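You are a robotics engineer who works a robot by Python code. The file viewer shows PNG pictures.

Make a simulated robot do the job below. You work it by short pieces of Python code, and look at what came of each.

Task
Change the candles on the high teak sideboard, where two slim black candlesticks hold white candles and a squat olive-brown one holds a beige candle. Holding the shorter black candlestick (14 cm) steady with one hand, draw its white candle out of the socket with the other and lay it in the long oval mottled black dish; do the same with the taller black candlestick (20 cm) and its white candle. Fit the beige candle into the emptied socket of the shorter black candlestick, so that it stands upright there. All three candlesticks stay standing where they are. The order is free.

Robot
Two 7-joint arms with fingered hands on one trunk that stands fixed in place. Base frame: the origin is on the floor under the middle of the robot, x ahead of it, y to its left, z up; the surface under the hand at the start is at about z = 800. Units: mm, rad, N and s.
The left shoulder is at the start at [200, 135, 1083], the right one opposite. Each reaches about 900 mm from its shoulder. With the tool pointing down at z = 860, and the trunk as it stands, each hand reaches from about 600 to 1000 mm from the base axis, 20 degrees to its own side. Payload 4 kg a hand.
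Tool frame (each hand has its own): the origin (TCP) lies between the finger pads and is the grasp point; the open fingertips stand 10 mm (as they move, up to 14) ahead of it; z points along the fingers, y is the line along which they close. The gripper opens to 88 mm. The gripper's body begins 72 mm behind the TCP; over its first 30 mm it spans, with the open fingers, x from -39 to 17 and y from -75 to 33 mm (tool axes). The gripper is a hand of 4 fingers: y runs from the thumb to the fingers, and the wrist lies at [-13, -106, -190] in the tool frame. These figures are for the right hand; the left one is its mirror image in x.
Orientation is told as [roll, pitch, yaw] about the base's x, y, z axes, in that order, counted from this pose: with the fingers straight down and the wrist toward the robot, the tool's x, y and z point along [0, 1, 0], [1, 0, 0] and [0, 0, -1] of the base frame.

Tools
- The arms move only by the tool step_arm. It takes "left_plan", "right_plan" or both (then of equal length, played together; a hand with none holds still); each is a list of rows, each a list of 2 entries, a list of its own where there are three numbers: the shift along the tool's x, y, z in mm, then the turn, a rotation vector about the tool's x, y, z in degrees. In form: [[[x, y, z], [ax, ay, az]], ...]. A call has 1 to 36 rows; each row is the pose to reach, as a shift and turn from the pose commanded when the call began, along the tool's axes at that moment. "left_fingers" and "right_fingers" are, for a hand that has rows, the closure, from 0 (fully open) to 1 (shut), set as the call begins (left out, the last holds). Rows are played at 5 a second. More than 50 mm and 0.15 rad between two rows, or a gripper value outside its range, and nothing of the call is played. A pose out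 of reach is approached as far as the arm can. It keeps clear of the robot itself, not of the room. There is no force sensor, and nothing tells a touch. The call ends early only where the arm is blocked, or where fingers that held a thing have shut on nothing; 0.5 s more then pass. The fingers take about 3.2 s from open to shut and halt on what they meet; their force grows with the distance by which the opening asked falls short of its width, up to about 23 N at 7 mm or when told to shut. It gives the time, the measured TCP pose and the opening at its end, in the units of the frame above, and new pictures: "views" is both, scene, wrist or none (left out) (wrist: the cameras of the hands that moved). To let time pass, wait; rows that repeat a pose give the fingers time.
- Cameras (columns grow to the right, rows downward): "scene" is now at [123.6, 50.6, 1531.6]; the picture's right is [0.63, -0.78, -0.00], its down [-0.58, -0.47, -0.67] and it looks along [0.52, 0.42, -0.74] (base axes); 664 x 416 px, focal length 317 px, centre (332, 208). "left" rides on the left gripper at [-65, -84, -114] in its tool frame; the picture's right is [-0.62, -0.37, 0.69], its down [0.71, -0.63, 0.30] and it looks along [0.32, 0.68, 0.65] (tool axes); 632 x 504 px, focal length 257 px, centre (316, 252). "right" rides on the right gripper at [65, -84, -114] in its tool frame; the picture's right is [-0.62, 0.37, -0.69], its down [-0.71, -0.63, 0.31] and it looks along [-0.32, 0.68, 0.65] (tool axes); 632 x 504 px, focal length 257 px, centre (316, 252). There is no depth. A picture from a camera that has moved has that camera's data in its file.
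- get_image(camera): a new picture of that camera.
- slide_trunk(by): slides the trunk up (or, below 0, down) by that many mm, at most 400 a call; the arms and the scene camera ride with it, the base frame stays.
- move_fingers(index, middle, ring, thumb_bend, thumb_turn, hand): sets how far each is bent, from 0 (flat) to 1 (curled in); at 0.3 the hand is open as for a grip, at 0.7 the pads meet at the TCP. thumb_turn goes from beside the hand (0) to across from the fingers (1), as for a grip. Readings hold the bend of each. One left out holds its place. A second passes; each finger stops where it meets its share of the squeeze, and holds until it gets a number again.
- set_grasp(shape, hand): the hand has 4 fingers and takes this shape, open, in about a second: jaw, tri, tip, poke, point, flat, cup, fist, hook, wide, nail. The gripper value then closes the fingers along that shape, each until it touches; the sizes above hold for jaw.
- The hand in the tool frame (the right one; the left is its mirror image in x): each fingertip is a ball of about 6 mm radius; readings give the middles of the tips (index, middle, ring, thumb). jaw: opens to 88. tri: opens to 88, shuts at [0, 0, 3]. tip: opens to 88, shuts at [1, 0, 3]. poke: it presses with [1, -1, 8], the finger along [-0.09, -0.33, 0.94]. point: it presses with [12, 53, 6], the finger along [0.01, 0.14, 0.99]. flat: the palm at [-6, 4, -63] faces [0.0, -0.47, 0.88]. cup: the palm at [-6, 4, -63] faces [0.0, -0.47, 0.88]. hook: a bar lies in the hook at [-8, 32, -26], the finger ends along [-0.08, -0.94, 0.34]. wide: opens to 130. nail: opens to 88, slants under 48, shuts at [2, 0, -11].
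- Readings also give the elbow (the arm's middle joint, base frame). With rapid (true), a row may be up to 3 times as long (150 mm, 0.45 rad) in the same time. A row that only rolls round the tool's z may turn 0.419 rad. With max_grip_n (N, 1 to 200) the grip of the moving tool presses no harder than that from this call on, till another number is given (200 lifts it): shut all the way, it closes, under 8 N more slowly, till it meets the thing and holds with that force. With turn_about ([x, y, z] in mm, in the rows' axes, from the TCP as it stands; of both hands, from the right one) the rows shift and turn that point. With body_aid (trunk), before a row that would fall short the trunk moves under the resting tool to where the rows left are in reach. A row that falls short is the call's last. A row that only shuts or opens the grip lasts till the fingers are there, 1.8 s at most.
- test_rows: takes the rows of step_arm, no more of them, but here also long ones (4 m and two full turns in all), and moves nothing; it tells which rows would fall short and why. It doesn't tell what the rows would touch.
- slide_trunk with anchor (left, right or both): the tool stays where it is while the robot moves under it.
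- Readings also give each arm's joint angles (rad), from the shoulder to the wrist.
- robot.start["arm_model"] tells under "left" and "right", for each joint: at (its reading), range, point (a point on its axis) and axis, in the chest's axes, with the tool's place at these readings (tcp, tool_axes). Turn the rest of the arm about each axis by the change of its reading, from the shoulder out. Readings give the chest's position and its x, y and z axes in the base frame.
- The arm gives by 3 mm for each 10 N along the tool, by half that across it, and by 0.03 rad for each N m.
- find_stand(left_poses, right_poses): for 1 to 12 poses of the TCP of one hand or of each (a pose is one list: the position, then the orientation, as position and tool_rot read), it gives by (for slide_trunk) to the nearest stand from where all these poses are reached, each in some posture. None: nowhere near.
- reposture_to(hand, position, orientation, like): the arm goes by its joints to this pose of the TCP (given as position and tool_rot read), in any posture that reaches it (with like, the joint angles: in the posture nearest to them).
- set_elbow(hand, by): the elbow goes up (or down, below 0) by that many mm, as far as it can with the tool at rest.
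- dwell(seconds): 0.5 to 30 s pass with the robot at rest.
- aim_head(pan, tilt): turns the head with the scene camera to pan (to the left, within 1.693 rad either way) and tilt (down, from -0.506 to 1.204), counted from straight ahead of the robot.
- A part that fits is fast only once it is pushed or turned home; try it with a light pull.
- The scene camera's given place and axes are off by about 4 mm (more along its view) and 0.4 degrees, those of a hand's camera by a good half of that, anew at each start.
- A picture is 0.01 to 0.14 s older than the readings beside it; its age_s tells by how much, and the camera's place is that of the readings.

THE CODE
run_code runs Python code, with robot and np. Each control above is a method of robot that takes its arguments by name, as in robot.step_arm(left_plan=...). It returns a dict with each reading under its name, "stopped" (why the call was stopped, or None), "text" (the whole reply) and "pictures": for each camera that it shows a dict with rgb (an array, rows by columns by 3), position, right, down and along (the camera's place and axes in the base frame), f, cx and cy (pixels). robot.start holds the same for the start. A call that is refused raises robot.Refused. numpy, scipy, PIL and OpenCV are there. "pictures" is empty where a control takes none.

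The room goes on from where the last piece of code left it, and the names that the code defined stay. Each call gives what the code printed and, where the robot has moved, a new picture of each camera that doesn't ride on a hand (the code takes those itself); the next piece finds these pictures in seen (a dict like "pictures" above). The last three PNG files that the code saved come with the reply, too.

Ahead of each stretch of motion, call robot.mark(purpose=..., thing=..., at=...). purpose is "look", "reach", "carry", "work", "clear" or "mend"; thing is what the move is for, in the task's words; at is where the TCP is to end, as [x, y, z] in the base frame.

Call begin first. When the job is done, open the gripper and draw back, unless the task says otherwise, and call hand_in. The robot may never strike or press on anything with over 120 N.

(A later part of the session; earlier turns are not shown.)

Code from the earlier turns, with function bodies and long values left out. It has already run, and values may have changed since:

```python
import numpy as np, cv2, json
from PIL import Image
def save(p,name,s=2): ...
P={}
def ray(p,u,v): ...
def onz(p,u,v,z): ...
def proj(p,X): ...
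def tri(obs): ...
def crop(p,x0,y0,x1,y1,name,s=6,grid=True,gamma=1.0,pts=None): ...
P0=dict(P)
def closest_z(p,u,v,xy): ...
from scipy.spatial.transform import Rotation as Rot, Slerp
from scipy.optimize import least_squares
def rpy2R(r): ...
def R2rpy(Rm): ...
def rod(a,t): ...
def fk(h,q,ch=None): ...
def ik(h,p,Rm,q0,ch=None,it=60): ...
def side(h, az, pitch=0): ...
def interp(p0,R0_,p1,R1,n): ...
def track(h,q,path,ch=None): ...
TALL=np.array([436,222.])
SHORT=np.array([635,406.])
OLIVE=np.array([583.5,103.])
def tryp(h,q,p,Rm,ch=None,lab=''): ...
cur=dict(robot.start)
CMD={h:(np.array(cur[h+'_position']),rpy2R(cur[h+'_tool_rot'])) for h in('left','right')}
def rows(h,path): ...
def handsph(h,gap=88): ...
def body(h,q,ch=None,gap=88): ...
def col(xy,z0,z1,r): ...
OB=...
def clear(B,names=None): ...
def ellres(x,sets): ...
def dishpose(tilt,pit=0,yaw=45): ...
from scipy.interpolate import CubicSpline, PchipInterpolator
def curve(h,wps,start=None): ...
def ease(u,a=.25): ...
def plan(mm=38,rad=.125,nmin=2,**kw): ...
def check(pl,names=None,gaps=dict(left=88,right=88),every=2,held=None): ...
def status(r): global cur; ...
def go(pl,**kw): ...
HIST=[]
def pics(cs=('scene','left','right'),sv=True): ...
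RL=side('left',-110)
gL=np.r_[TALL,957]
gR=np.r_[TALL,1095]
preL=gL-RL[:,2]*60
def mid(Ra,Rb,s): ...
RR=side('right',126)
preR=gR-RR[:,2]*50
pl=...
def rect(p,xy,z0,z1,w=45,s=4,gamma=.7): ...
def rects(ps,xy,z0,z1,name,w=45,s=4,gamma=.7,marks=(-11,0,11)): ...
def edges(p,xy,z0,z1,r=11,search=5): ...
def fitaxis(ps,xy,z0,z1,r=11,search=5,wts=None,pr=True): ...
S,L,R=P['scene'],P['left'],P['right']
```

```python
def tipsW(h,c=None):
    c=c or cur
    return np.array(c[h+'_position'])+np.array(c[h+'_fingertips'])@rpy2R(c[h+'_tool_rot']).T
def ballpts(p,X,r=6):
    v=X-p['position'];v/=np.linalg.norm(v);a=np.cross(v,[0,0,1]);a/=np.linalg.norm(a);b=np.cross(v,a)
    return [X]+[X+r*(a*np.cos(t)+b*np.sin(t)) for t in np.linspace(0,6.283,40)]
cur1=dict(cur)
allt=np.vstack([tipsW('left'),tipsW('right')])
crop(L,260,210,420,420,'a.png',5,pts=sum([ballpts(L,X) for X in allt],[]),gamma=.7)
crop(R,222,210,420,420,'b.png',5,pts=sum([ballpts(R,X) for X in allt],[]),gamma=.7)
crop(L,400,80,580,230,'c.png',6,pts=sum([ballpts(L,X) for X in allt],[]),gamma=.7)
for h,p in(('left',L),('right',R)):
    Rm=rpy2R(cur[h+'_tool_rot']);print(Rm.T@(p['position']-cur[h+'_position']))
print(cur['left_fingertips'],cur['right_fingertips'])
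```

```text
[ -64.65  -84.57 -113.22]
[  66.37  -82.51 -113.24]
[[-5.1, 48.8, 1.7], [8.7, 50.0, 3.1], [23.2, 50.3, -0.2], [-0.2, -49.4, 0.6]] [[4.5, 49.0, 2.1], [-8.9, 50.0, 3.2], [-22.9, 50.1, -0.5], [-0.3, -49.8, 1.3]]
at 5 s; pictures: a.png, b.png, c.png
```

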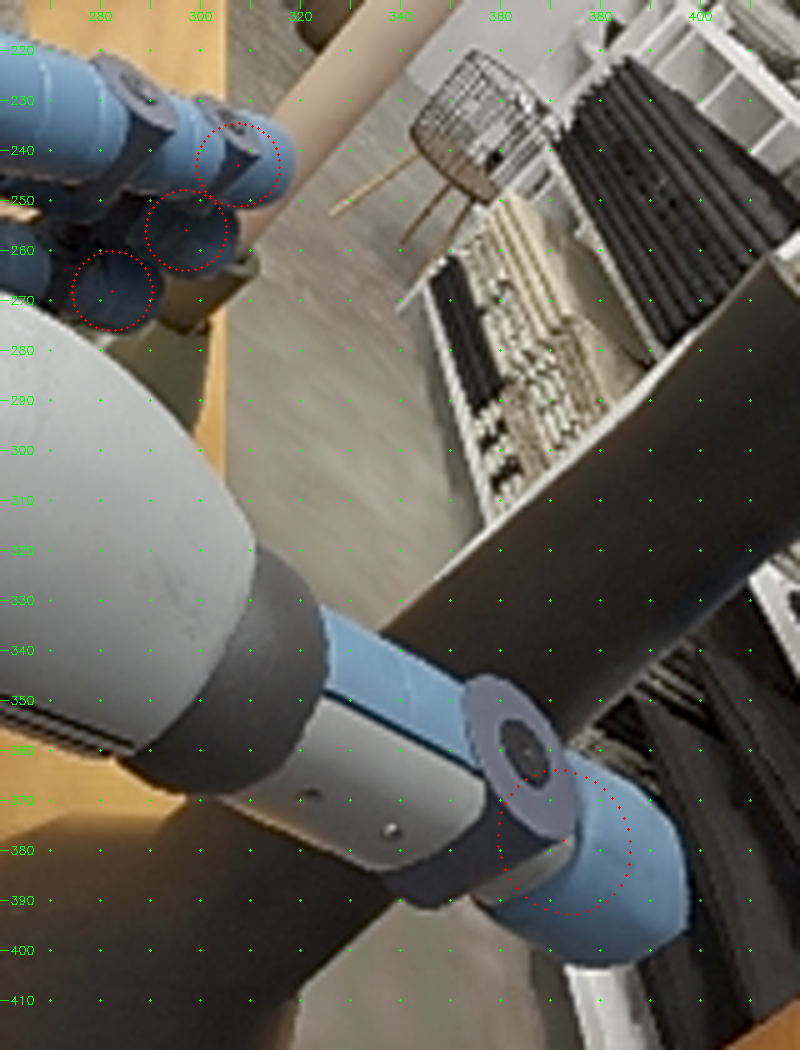

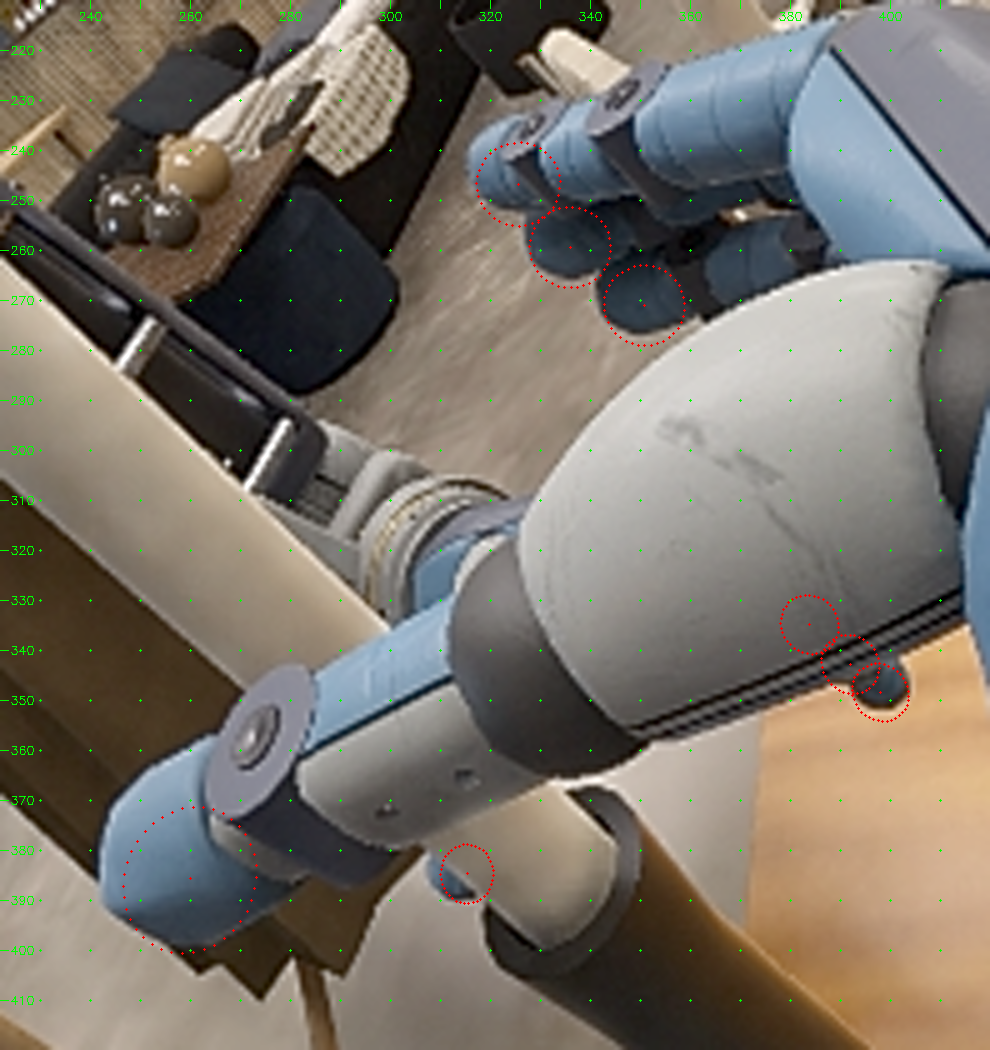

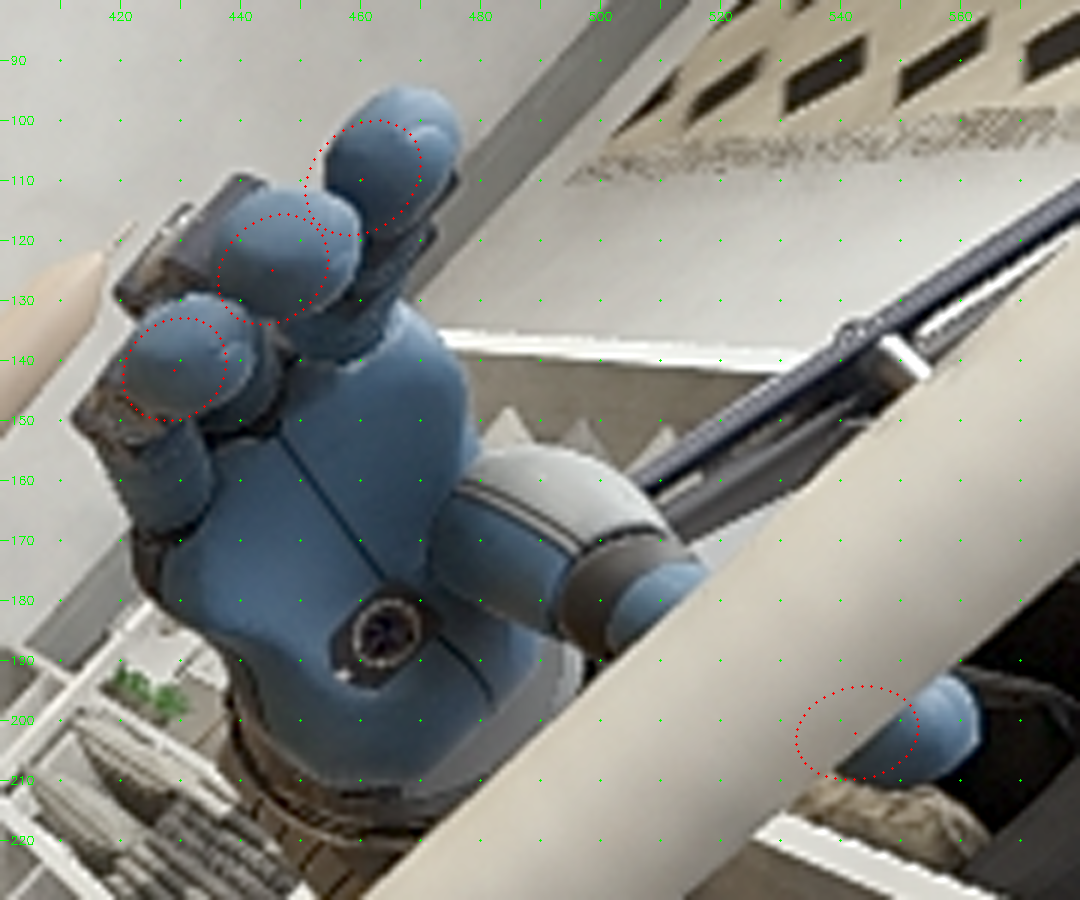

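```python
sift=cv2.SIFT_create(contrastThreshold=.02)
def feats(p):
    if 'kp' not in p:
        g=cv2.cvtColor(np.asarray(p['rgb']).astype('uint8'),cv2.COLOR_RGB2GRAY)
        k,d=sift.detectAndCompute(g,None);p['kp']=np.array([x.pt for x in k])+.25;p['des']=d
    return p['kp'],p['des']
def epi(p,q,U,V):
    def dirs(p,U):
        d=p['along']+np.outer((U[:,0]-p['cx'])/p['f'],p['right'])+np.outer((U[:,1]-p['cy'])/p['f'],p['down']);return d/np.linalg.norm(d,axis=1)[:,None]
    a,b=dirs(p,U),dirs(q,V);t=q['position']-p['position'];t=t/np.linalg.norm(t)
    na,nb=np.cross(t,a),np.cross(t,b)
    return (na*b).sum(1)/np.sqrt((na**2).sum(1)+(nb**2).sum(1))*280
def match(p,q):
    (k1,d1),(k2,d2)=feats(p),feats(q)
    m=[a for a,b in cv2.BFMatcher().knnMatch(d1,d2,k=2) if a.distance<.72*b.distance]
    if not m:return np.zeros((0,2)),np.zeros((0,2))
    U=k1[[a.queryIdx for a in m]];V=k2[[a.trainIdx for a in m]]
    ok=(np.abs(epi(p,q,U,V))<4)&(np.linalg.norm(U-V,axis=1)>4);return U[ok],V[ok]
for D in [P0]+HIST:
    for c in D: D[c]['cam']=c
V1=dict(P)
views=[V1['scene'],P0['left'],P0['right'],V1['left'],V1['right']]
MATCH=[]
for i in range(5):
    for j in range(i+1,5):
        U,V=match(views[i],views[j]);print(i,j,len(U),end=' | ')
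        if len(U)>=6:MATCH.append((views[i],views[j],U,V))
CAL={c:np.zeros(6) for c in('scene','left','right')}
def fix(p,cal=None):
    x=(cal or CAL)[p['cam']];B=np.stack([p['right'],p['down'],p['along']],1);B2=B@Rot.from_rotvec(np.radians(x[3:])).as_matrix()
    q=dict(p);q.update(position=p['position']+B@x[:3],right=B2[:,0],down=B2[:,1],along=B2[:,2]);return q
def axobs(name,p,xy,z,off):
    v=np.array(xy)-p['position'][:2];v/=np.linalg.norm(v);n=np.array([v[1],-v[0]])
    return (name,p,proj(p,np.r_[xy+n*off,z]))
print()
for nm,p,xy,z0,z1 in [('T',V1['scene'],(432,215),1030,1200),('T',V1['left'],(430,216),1005,1130),('T',V1['right'],(434,216),1075,1150),('S',V1['scene'],(637,402),960,1100),('S',P0['left'],SHORT,960,1100),('S',V1['right'],SHORT,1020,1100),('O',P0['scene'],OLIVE,900,1040),('O',P0['left'],OLIVE,900,1010),('O',V1['left'],(581,102),925,1040)]:
    n,o,w=edges(p,xy,z0,z1,10.5,3);print(nm,p['cam'],o,w)
    globals().setdefault('AX',[]).append(axobs(nm,p,np.array(xy,float),(z0+z1)/2,o))
PT=[('O',1103.5,V1['right'],np.array([1120.5,249.5])/2),('O',1103.5,P0['right'],np.array([13,271.5])),('O',880,P0['right'],np.array([26.5,314.])),('O',880,P0['left'],np.array([584.5,90.8])),('O',880,P0['scene'],np.array([438.7,271.2])),
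    ('S',940,P0['left'],np.array([399,210.2])),('S',1163.5,P0['left'],np.array([316.5,140.])),('S',1163.5,V1['right'],np.array([625,273.])/2),('T',1223.5,V1['right'],np.array([193,338.])/2),('T',1000,V1['right'],np.array([222+562/5,210+882/5])),('T',1000,V1['scene'],np.array([366,258.]))]
# mirror features: (left px, right px, depth guess)
MF=[((260+525/5,210+750/5),(222+257/5,210+735/5),119),((260+392/5,210+829/5),(222+385/5,210+810/5),112),((260+308/5,210+795/5),(222+465/5,210+778/5),107),((260+143/5,210+97/5),(222+620/5,210+96/5),170),((260+233/5,210+132/5),(222+532/5,210+128/5),179)]
def BA(pr=True):
    def res(x):
        cal=dict(scene=x[:6],left=x[6:12],right=x[12:18]);XY=dict(T=x[18:20],S=x[20:22],O=x[22:24]);dz=dict(T=x[24],S=x[24],O=x[25])
        r=[x[:3]/[3,3,5],x[3:6]/.3,x[6:9]/2,x[9:12]/.2,x[12:15]/2,x[15:18]/.2,[x[24]/2,x[25]/3,x[26]/2]]
        for nm,p,U in AX:
            o,d=ray(fix(p,cal),*U);dd=d[:2]/np.linalg.norm(d[:2]);e=XY[nm]-o[:2];r.append([(e[0]*dd[1]-e[1]*dd[0])/(.3+np.linalg.norm(e)/1000)])
        for nm,z,p,U in PT: r.append((proj(fix(p,cal),np.r_[XY[nm],z+dz[nm]+(x[26] if z>1050 else 0)])-U)/.9)
        for ul,ur,dep in MF:
            X=[]
            for h,U in(('left',ul),('right',ur)):
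                o,d=ray(fix(V1[h],cal),*U);Rm=rpy2R(cur1[h+'_tool_rot']);X.append((Rm.T@(o-cur1[h+'_position']),Rm.T@d))
            e=(X[0][0]+X[0][1]*dep)*[-1,1,1]-X[1][0];r.append((e-X[1][1]*(e@X[1][1]))/.7)
        n0=sum(len(a) for a in r)
        for p,q,U,V in MATCH:
            e=epi(fix(p,cal),fix(q,cal),U,V)/.4;r.append(np.sign(e)*np.sqrt(np.log1p(e*e))*min(1,np.sqrt(15/len(U))))
        res.n0=n0
        return np.concatenate(r)
    s=least_squares(res,np.r_[np.zeros(18),TALL,SHORT,OLIVE,0,0,0]);x=s.x
    sd=np.sqrt(np.diag(np.linalg.inv(s.jac.T@s.jac)))
    if pr: print(x[:18].reshape(3,6),x[18:],sd,s.fun[:res.n0],sep='\n')
    CAL.update(scene=x[:6],left=x[6:12],right=x[12:18]);return x
x=BA()
```

```text
0 1 57 | 0 2 34 | 0 3 0 | 0 4 5 | 1 2 6 | 1 3 2 | 1 4 2 | 2 3 21 | 2 4 0 | 3 4 0 | 
T scene -0.5500000000000007 19.4
T left -0.20000000000000107 21.7
T right 0.6500000000000004 20.2
S scene 1.0499999999999998 19.4
S left -1.0499999999999998 21.200000000000003
S right -8.881784197001252e-16 21.299999999999997
O scene 1.299999999999999 19.7
O left 1.3999999999999995 21.1
O left 0.35000000000000053 20.4
[[-3.29  1.79 -2.82  0.17 -0.18  0.04]
 [-0.11 -1.7   1.31  0.07 -0.12  0.17]
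 [-0.61  0.62 -3.07  0.02 -0.11 -0.13]]
[431.73 220.77 635.11 406.41 580.8  105.38   1.21   1.63   0.06]
[1.37 1.91 2.91 0.11 0.09 0.1  0.97 0.91 0.91 0.07 0.1  0.09 0.98 0.94 0.54 0.1  0.11 0.09 1.21 0.87 1.66 0.85 1.27 0.56 1.05 1.28 0.95]
[-1.1   0.6  -0.56  0.58 -0.59  0.14 -0.06 -0.85  0.66  0.36 -0.59  0.84 -0.3   0.31 -1.53  0.11 -0.54 -0.66  0.6   0.54  0.03 -0.11 -0.21 -0.19 -0.25  0.04
  0.88 -0.    0.33 -0.09  0.09 -0.09 -0.16  0.54  0.01 -0.56 -0.4   0.59  0.21 -0.22  0.23 -0.06  0.44  0.63 -1.22 -0.14 -0.11  0.18  0.4  -0.28 -0.09  0.46
  0.29  0.09  0.13  0.11  0.17  0.01  0.09  0.34 -0.1  -0.32 -0.23  0.13 -0.64 -0.58  0.38]
at 5 s; pictures: none, as the robot has not moved
```

```python
TALL,SHORT,OLIVE=x[18:20].copy(),x[20:22].copy(),x[22:24].copy()
def setob():
    OB.update(tall=col(TALL,800,1001,18),tallc=col(TALL,1000,1230,11),short=np.vstack([col(SHORT,800,941,18),[[*SHORT,805,38]]]),shortc=col(SHORT,940,1172,11),olive=np.vstack([col(OLIVE,800,881,17),[[*OLIVE,820,39]]]),beige=col(OLIVE,880,1112,11))
setob()
def pics(cs=('scene','left','right'),sv=('left','right')):
    global S,L,R
    for c in cs:
        P[c]=robot.get_image(camera=c)['pictures'][c];P[c]['cam']=c;P[c]['cur']=dict(cur)
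        if c in sv: save(P[c],c+'.png')
    HIST.append(dict(P));S,L,R=[fix(P[c]) for c in('scene','left','right')]
def meas(h): return np.array(cur[h+'_position']),rpy2R(cur[h+'_tool_rot'])
def sync(*hs):
    for h in hs: CMD[h]=meas(h)
sync('left','right')
gL=np.r_[TALL,962]+RL[:,2]*1.5;gR=np.r_[TALL,1095]+RR[:,2]*1.0
pl=plan(mm=16,left=[(gL,RL)],right=[(gR,RR)])
r=go(pl,left_fingers=.3,right_fingers=.35);pics()
rects([S,L,R],TALL,900,1180,'a.png',s=4)
print(cur['left_fingertips'],cur['right_fingertips'])
```

```text
t 6.4 stopped None chest [202.0, 0.6, 1082.6]
left [431.9 219.3 962.6] err [ 0.7 -0.1  0.6] [0.03 0.11 0.12] gap 64.0 q [ 1.02  0.93  0.03  2.19  0.87  1.57 -1.53] elb [364.7, 398.3, 1270.2]
right [ 429.9  220.5 1097. ] err [-1.2 -1.1  2. ] [-0.27 -0.2   0.38] gap 58.9 q [-0.48  0.45  0.02  2.49  2.07  1.46 -1.4 ] elb [367.7, -45.5, 1388.4]
    tips [[5.2, 33.9, 3.2], [-9.9, 33.4, 2.8], [-23.8, 35.0, -0.1], [-0.6, -34.4, 3.8]] [0.44, 0.44, 0.44, 0.43, 0.99]
n [ 0.48 -0.88] dist 355.0
n [-0.96 -0.28] dist 138.0
n [ 1.   -0.03] dist 143.0
[[-4.7, 36.0, 4.1], [8.9, 35.9, 2.9], [22.6, 36.6, -0.2], [0.3, -37.6, 3.1]] [[5.2, 33.9, 3.2], [-9.9, 33.4, 2.8], [-23.8, 35.0, -0.1], [-0.6, -34.4, 3.8]]
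at 6 s; pictures: scene, left.png, right.png, a.png
```

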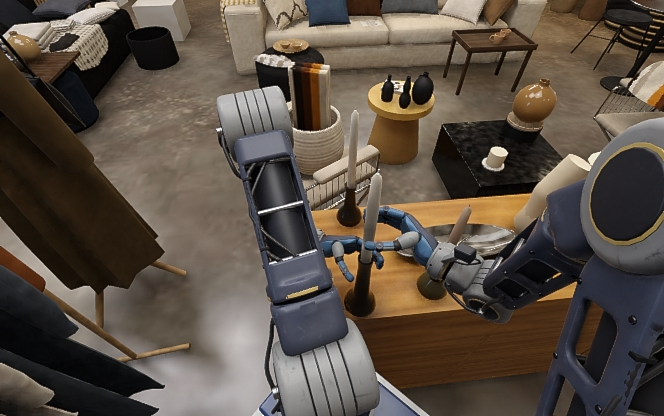

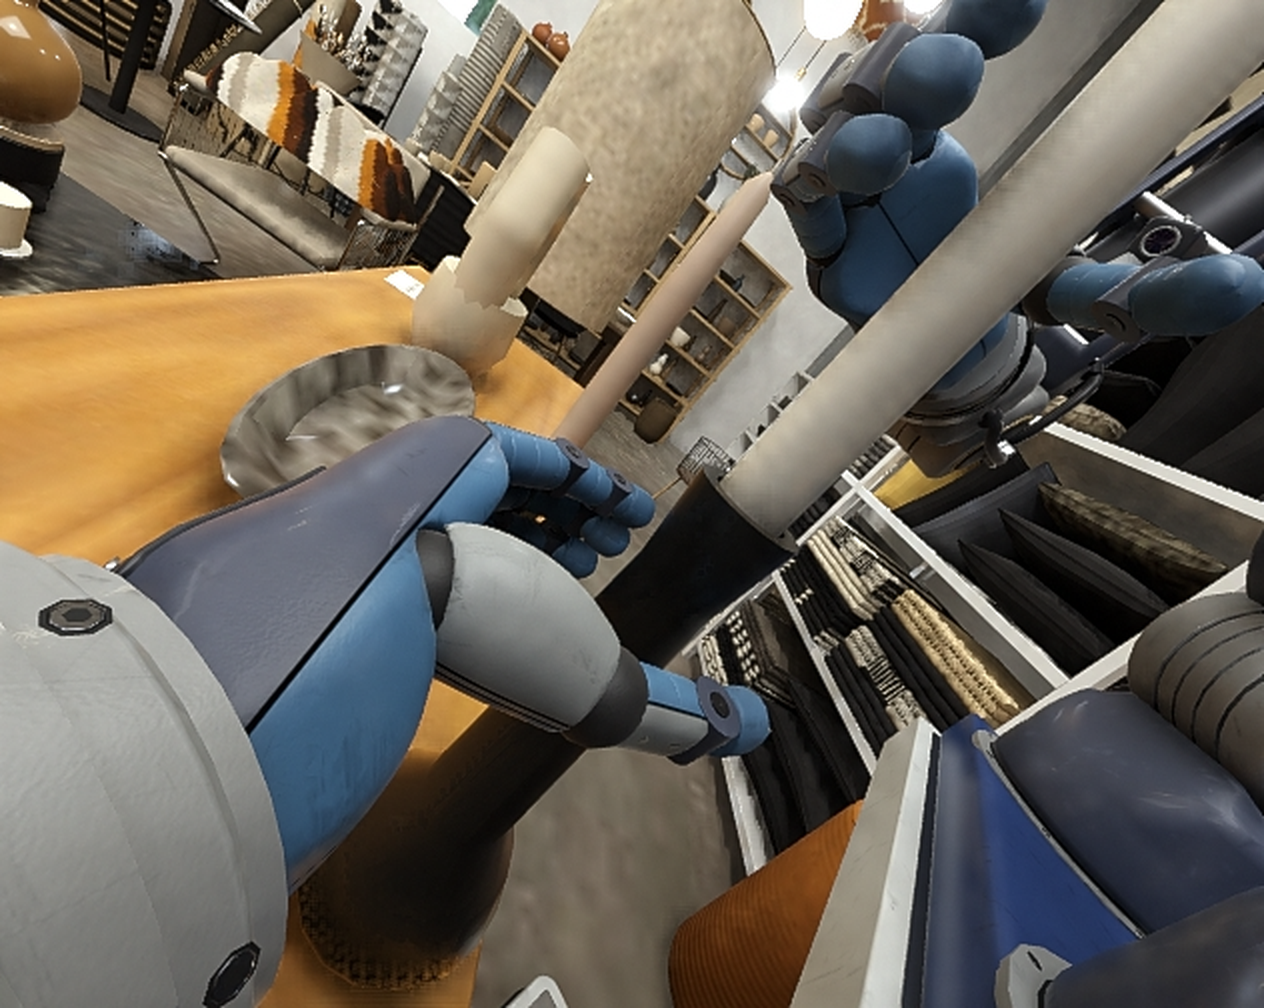

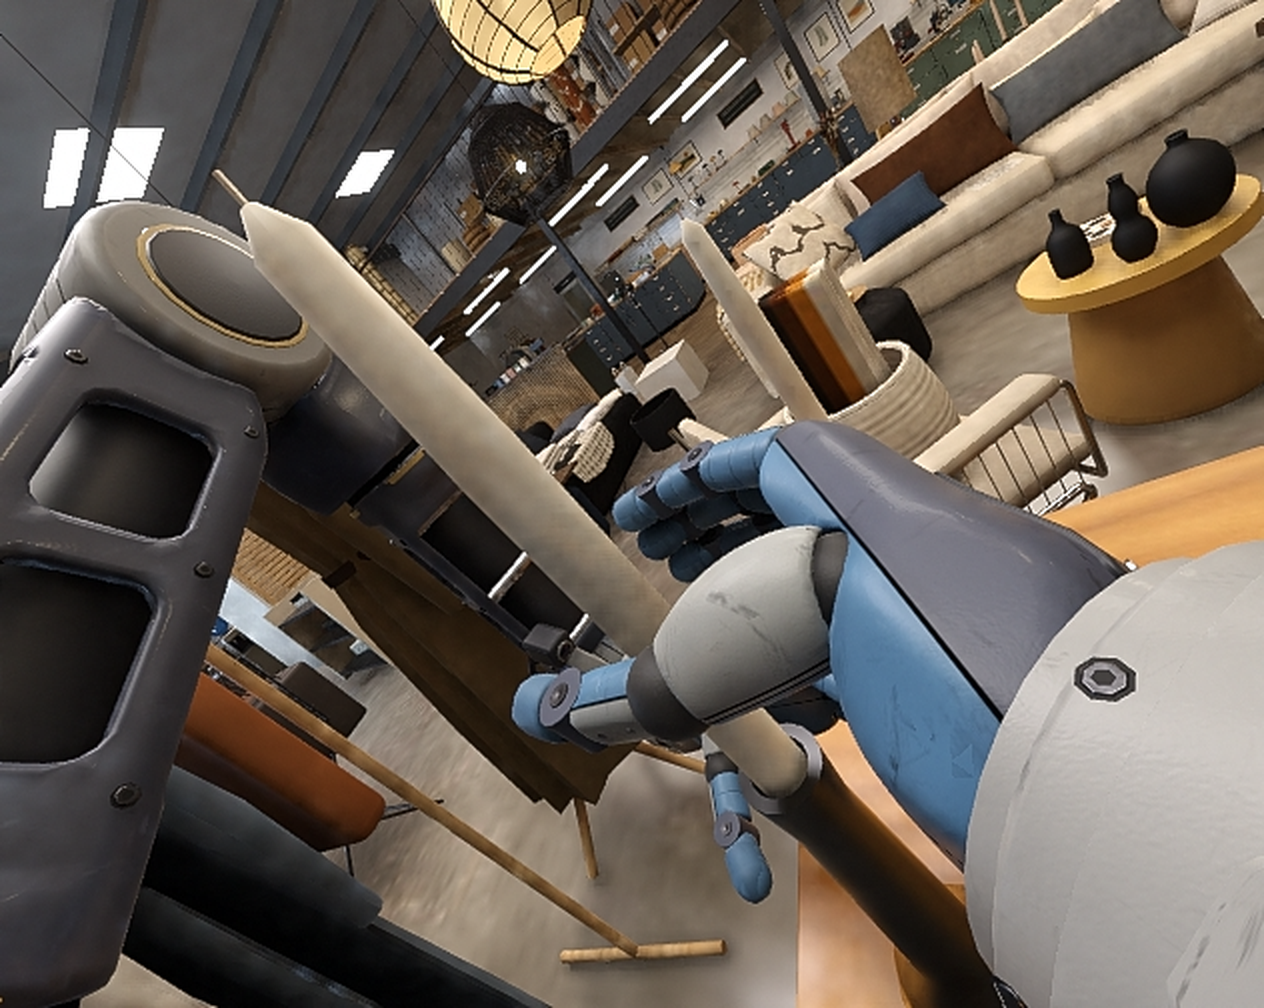

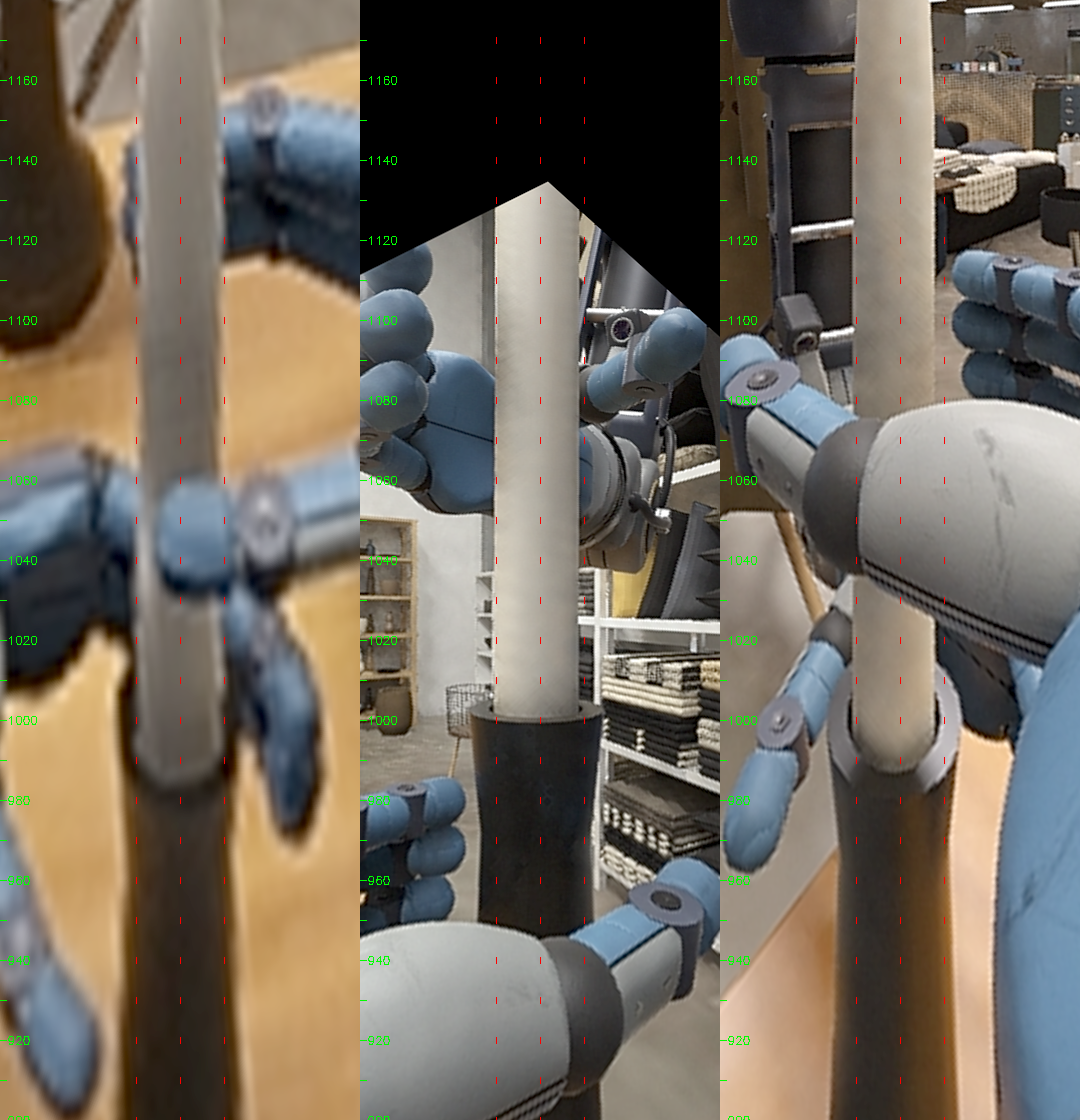

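```python
r=go({'left':[CMD['left']]},left_fingers=1,max_grip_n=18);pics(sv=('left',))
rects([S,L,R],TALL,900,1230,'a.png',s=3.5)
```

```text
t 8.9 stopped None chest [202.0, 0.5, 1082.6]
left [431.7 219.4 962.5] err [0.5 0.  0.5] [-0.01  0.    0.12] gap 19.5 q [ 1.02  0.93  0.03  2.19  0.87  1.57 -1.53] elb [364.7, 398.3, 1270.2]
    tips [[-6.5, 12.9, 3.2], [9.6, 13.6, 3.8], [23.2, 17.6, 0.3], [0.3, -18.6, 2.0]] [0.63, 0.63, 0.61, 0.58, 1.0]
right [ 430.3  220.2 1096.9] err [-0.8 -1.4  1.9] [-0.27 -0.2   0.38] gap 58.9 q [-0.48  0.45  0.02  2.49  2.07  1.46 -1.4 ] elb [367.7, -45.5, 1388.4]
    tips [[5.2, 33.9, 3.2], [-9.9, 33.4, 2.8], [-23.8, 35.0, -0.1], [-0.6, -34.4, 3.8]] [0.44, 0.44, 0.44, 0.43, 0.99]
n [ 0.48 -0.88] dist 355.0
n [-0.96 -0.28] dist 139.0
n [ 1.   -0.03] dist 143.0
at 9 s; pictures: scene, left.png, a.png
```

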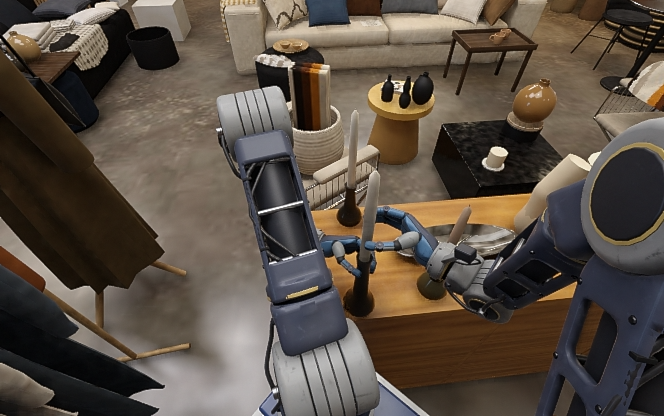

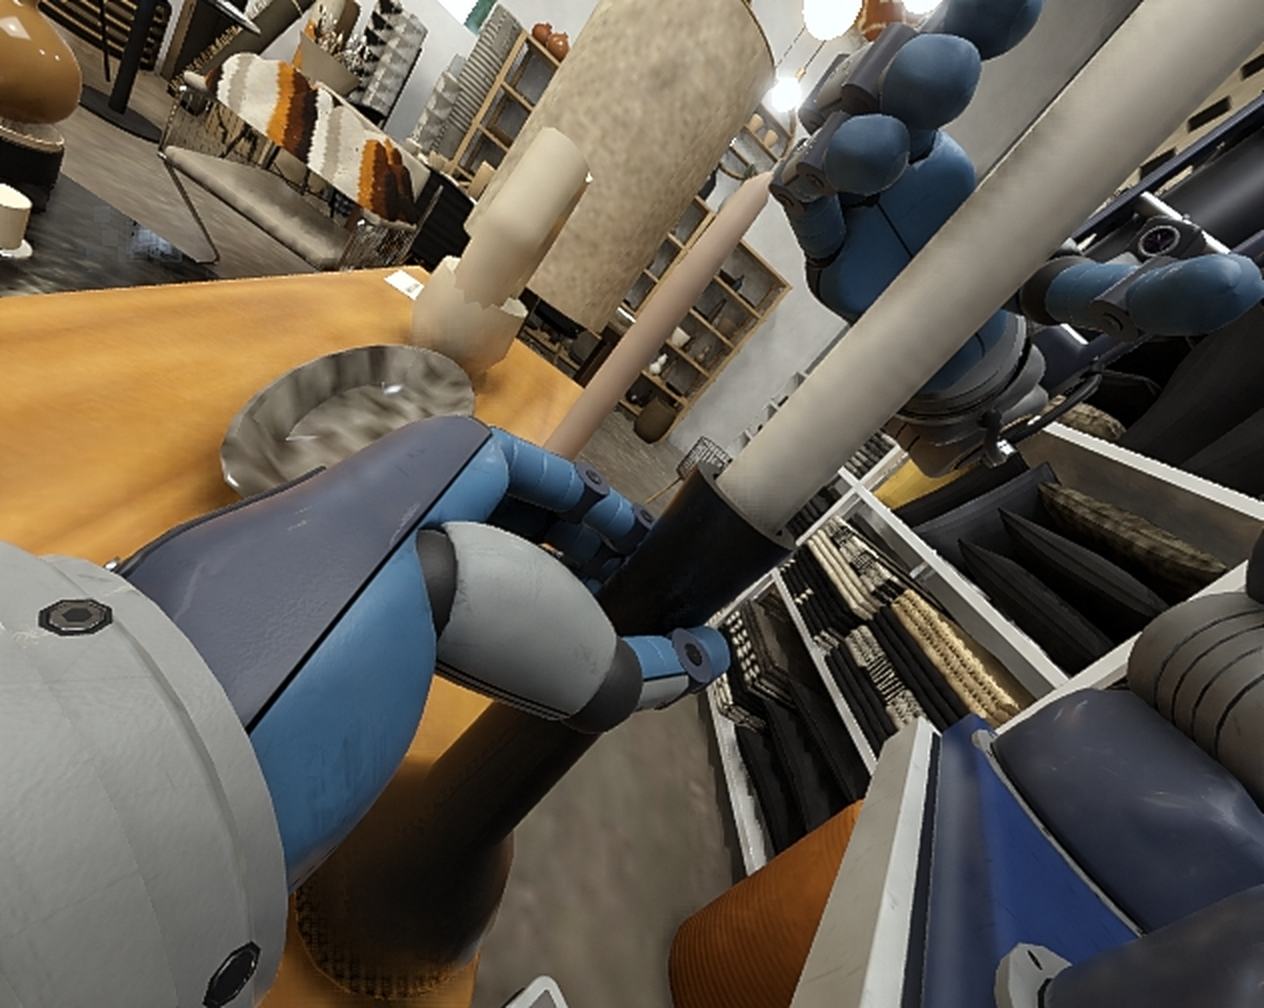

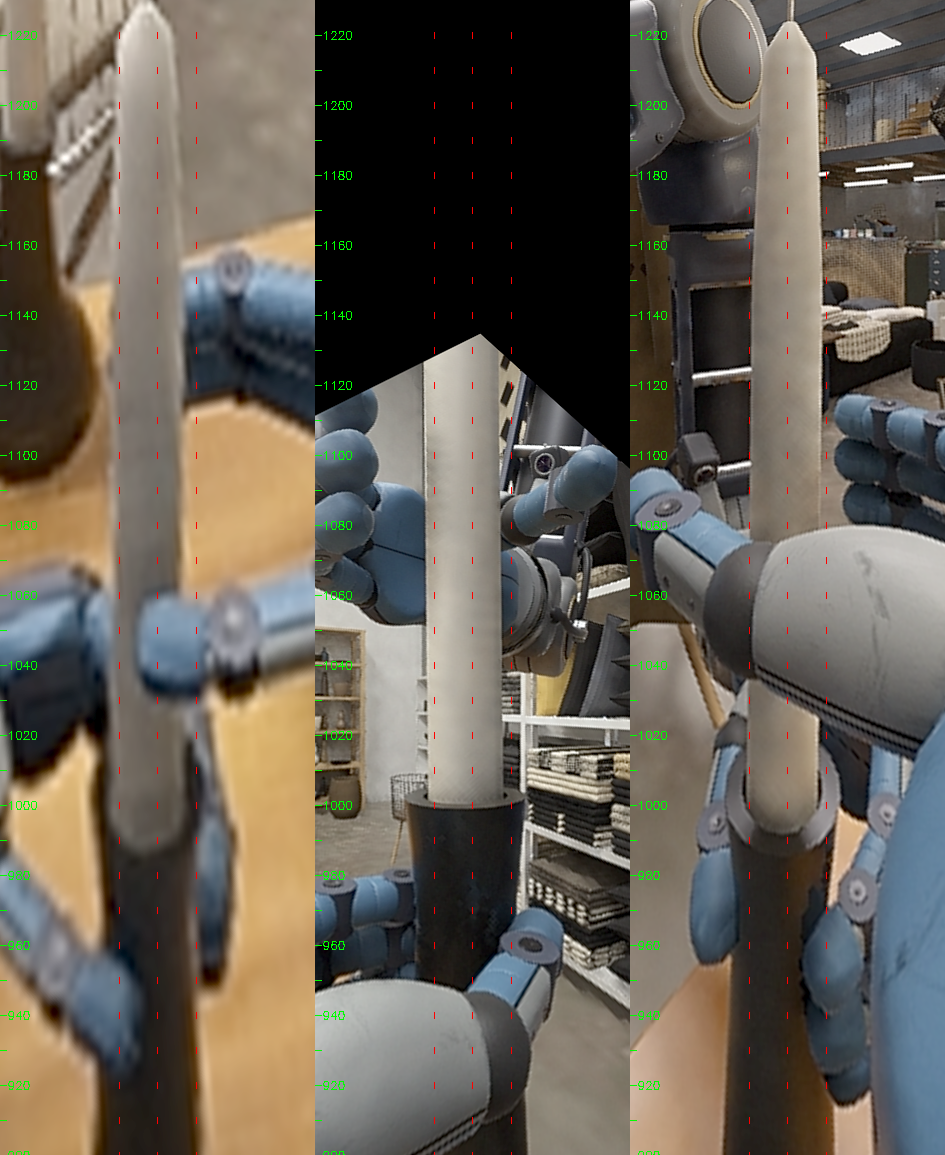

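```python
sync('right')
gR=np.r_[432.3,224.2,1096]+RR[:,2]*1.0+RR[:,1]*.7
r=go({'right':[(gR,RR)]*8},right_fingers=1,max_grip_n=18);pics(sv=('left','right'))
rects([S,L,R],TALL,900,1230,'a.png',s=3.5)
```

```text
t 11.0 stopped None chest [202.0, 0.6, 1082.6]
left [431.7 219.3 962.5] err [ 0.5 -0.1  0.5] [0.03 0.11 0.12] gap 18.2 q [ 1.02  0.93  0.03  2.19  0.87  1.57 -1.53] elb [360.7, 400.3, 1269.1]
    tips [[-6.0, 12.6, 3.1], [9.9, 13.1, 3.1], [23.6, 15.8, 0.2], [0.3, -18.6, 2.0]] [0.64, 0.64, 0.62, 0.57, 1.0]
right [ 433.2  225.8 1095.4] err [ 0.9  0.4 -0.6] [ 0.27 -0.16 -0.25] gap 10.9 q [-0.49  0.46  0.03  2.48  2.09  1.46 -1.41] elb [370.3, -44.7, 1386.9]
    tips [[4.8, 9.1, 4.6], [-8.6, 10.5, 4.0], [-22.9, 11.1, -0.1], [0.1, -18.3, 2.7]] [0.66, 0.66, 0.65, 0.61, 1.0]
n [ 0.48 -0.88] dist 355.0
n [-0.96 -0.28] dist 139.0
n [ 1.   -0.01] dist 138.0
at 11 s; pictures: scene, left.png, right.png, a.png
```

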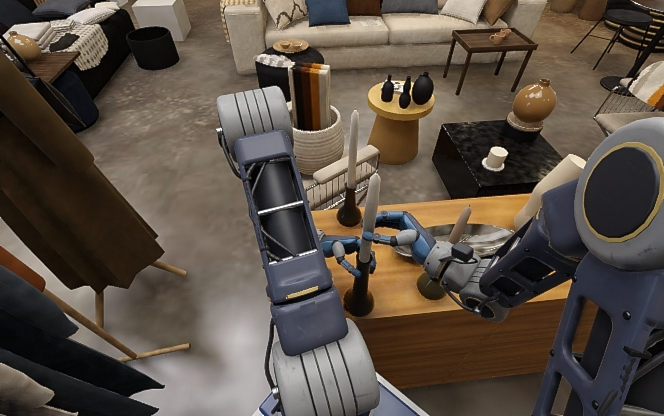

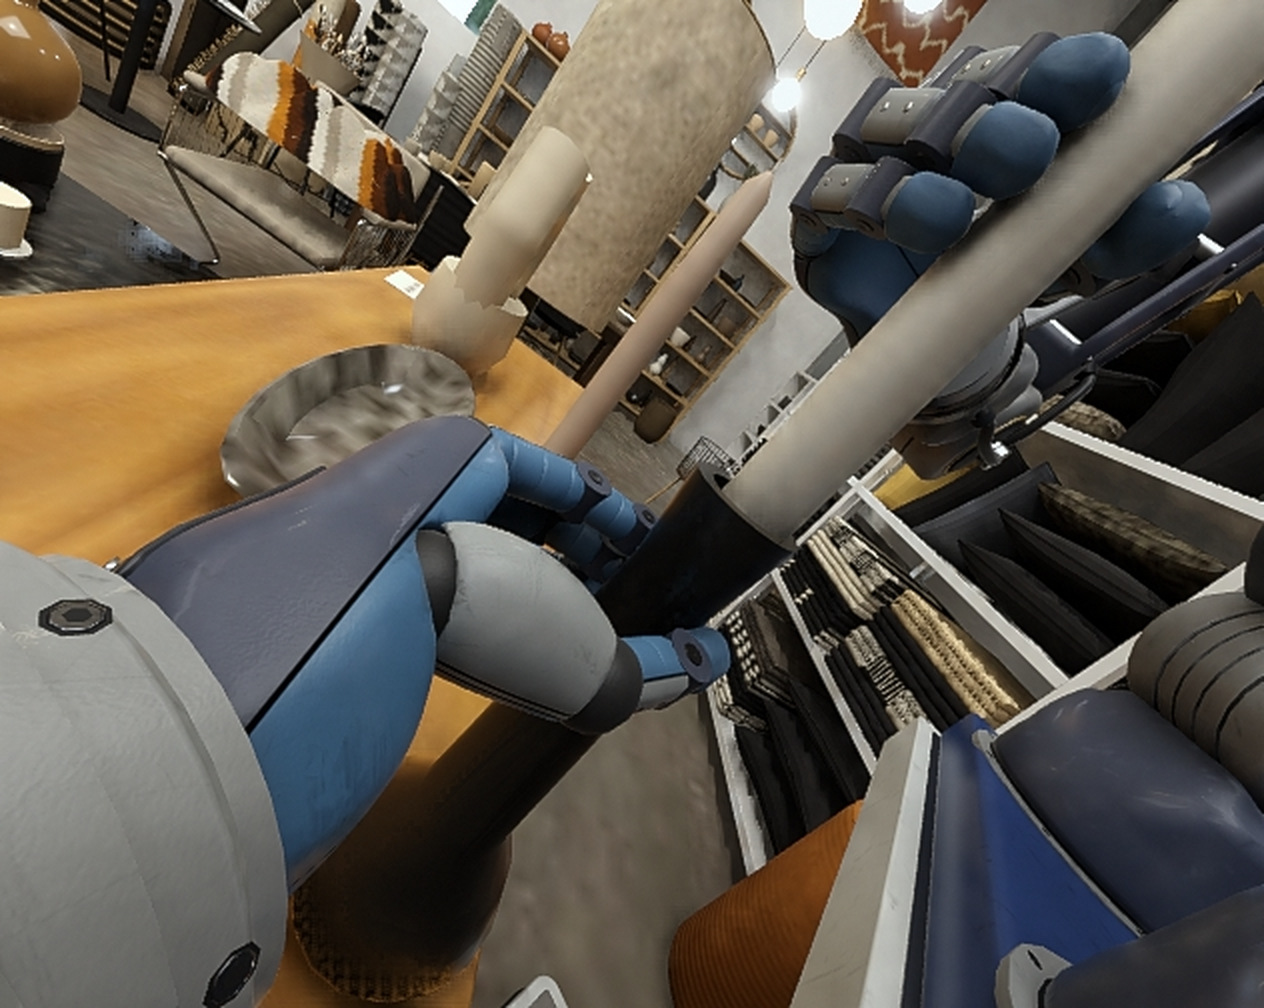

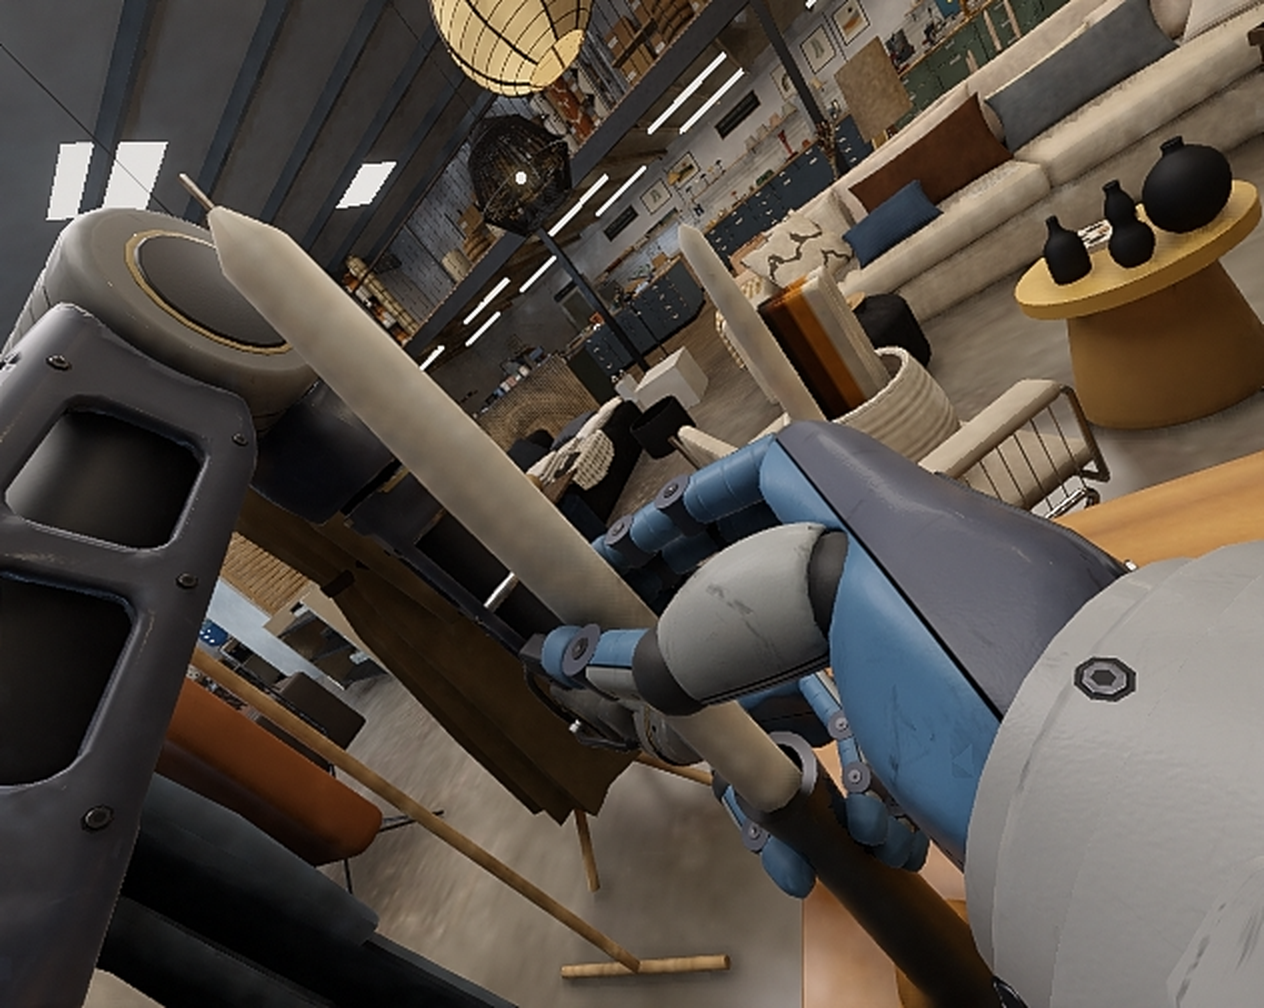

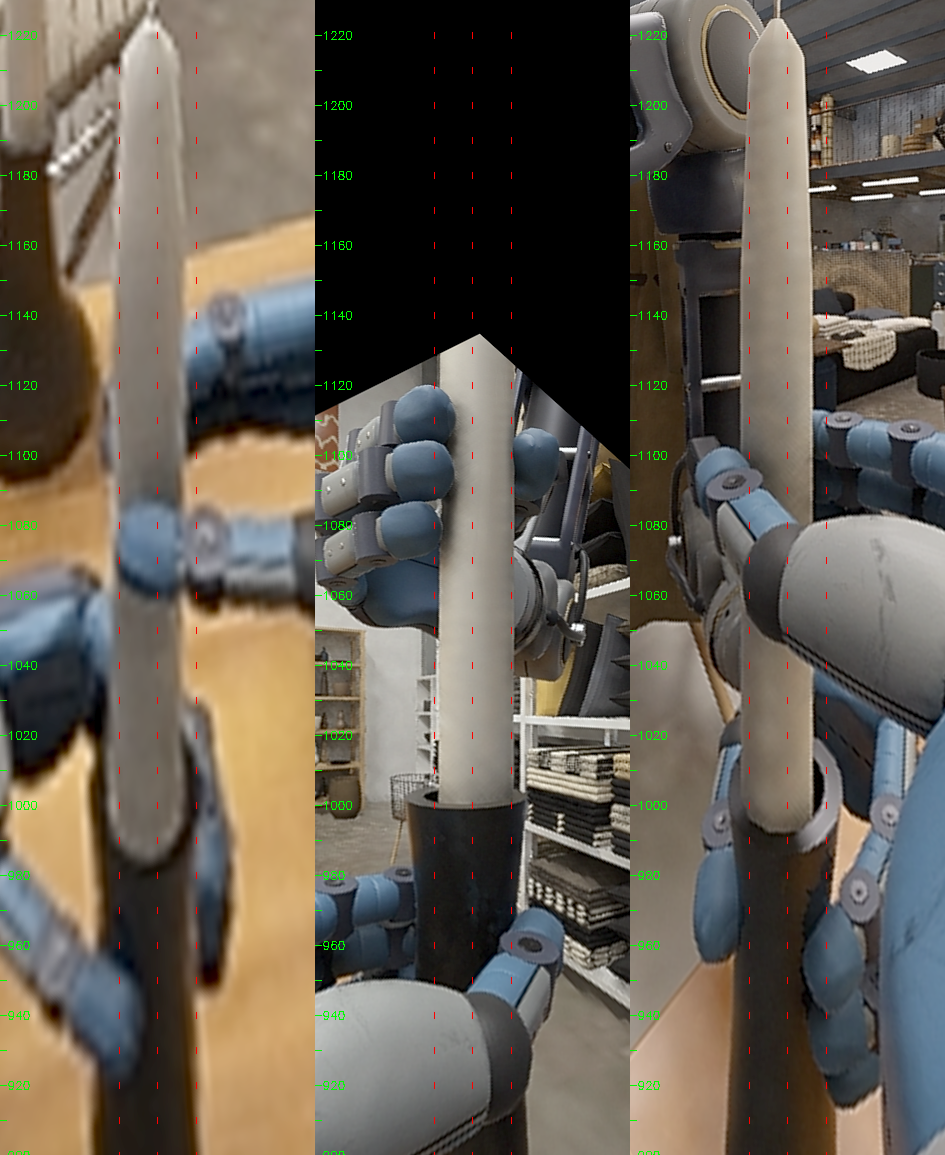

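```python
p0,Rm=CMD['right']
robot.mark(purpose='work',thing='white candle of the taller black candlestick',at=[434,227,1146])
d=RR[:,1]*2
r=go({'right':[(p0+d+[0,0,z],Rm) for z in (2,5,9,14,20,27,35,44,50)]});pics(sv=('left','right'))
rects([S,L,R],TALL,940,1280,'a.png',s=3.5)
```

```text
t 13.1 stopped None chest [201.9, 0.5, 1082.7]
left [431.8 219.5 962.5] err [0.6 0.1 0.5] [0.03 0.11 0.12] gap 18.2 q [ 1.02  0.93  0.03  2.19  0.87  1.57 -1.53] elb [360.7, 400.3, 1269.1]
    tips [[-6.0, 12.6, 3.1], [9.9, 13.1, 3.1], [23.6, 15.8, 0.2], [0.3, -18.6, 2.0]] [0.64, 0.64, 0.62, 0.57, 1.0]
right [ 434.6  227.8 1144.5] err [ 0.7  1.2 -1.5] [ 0.27 -0.16 -0.08] gap 10.5 q [-0.48  0.3   0.03  2.45  2.07  1.38 -1.25] elb [327.2, -68.2, 1416.1]
    tips [[6.7, 7.3, 2.3], [-9.8, 9.3, 3.2], [-22.9, 9.4, -0.3], [0.8, -14.0, 1.9]] [0.68, 0.68, 0.67, 0.62, 1.0]
n [ 0.48 -0.88] dist 355.0
n [-0.96 -0.28] dist 139.0
n [1. 0.] dist 136.0
at 13 s; pictures: scene, left.png, right.png, a.png
```

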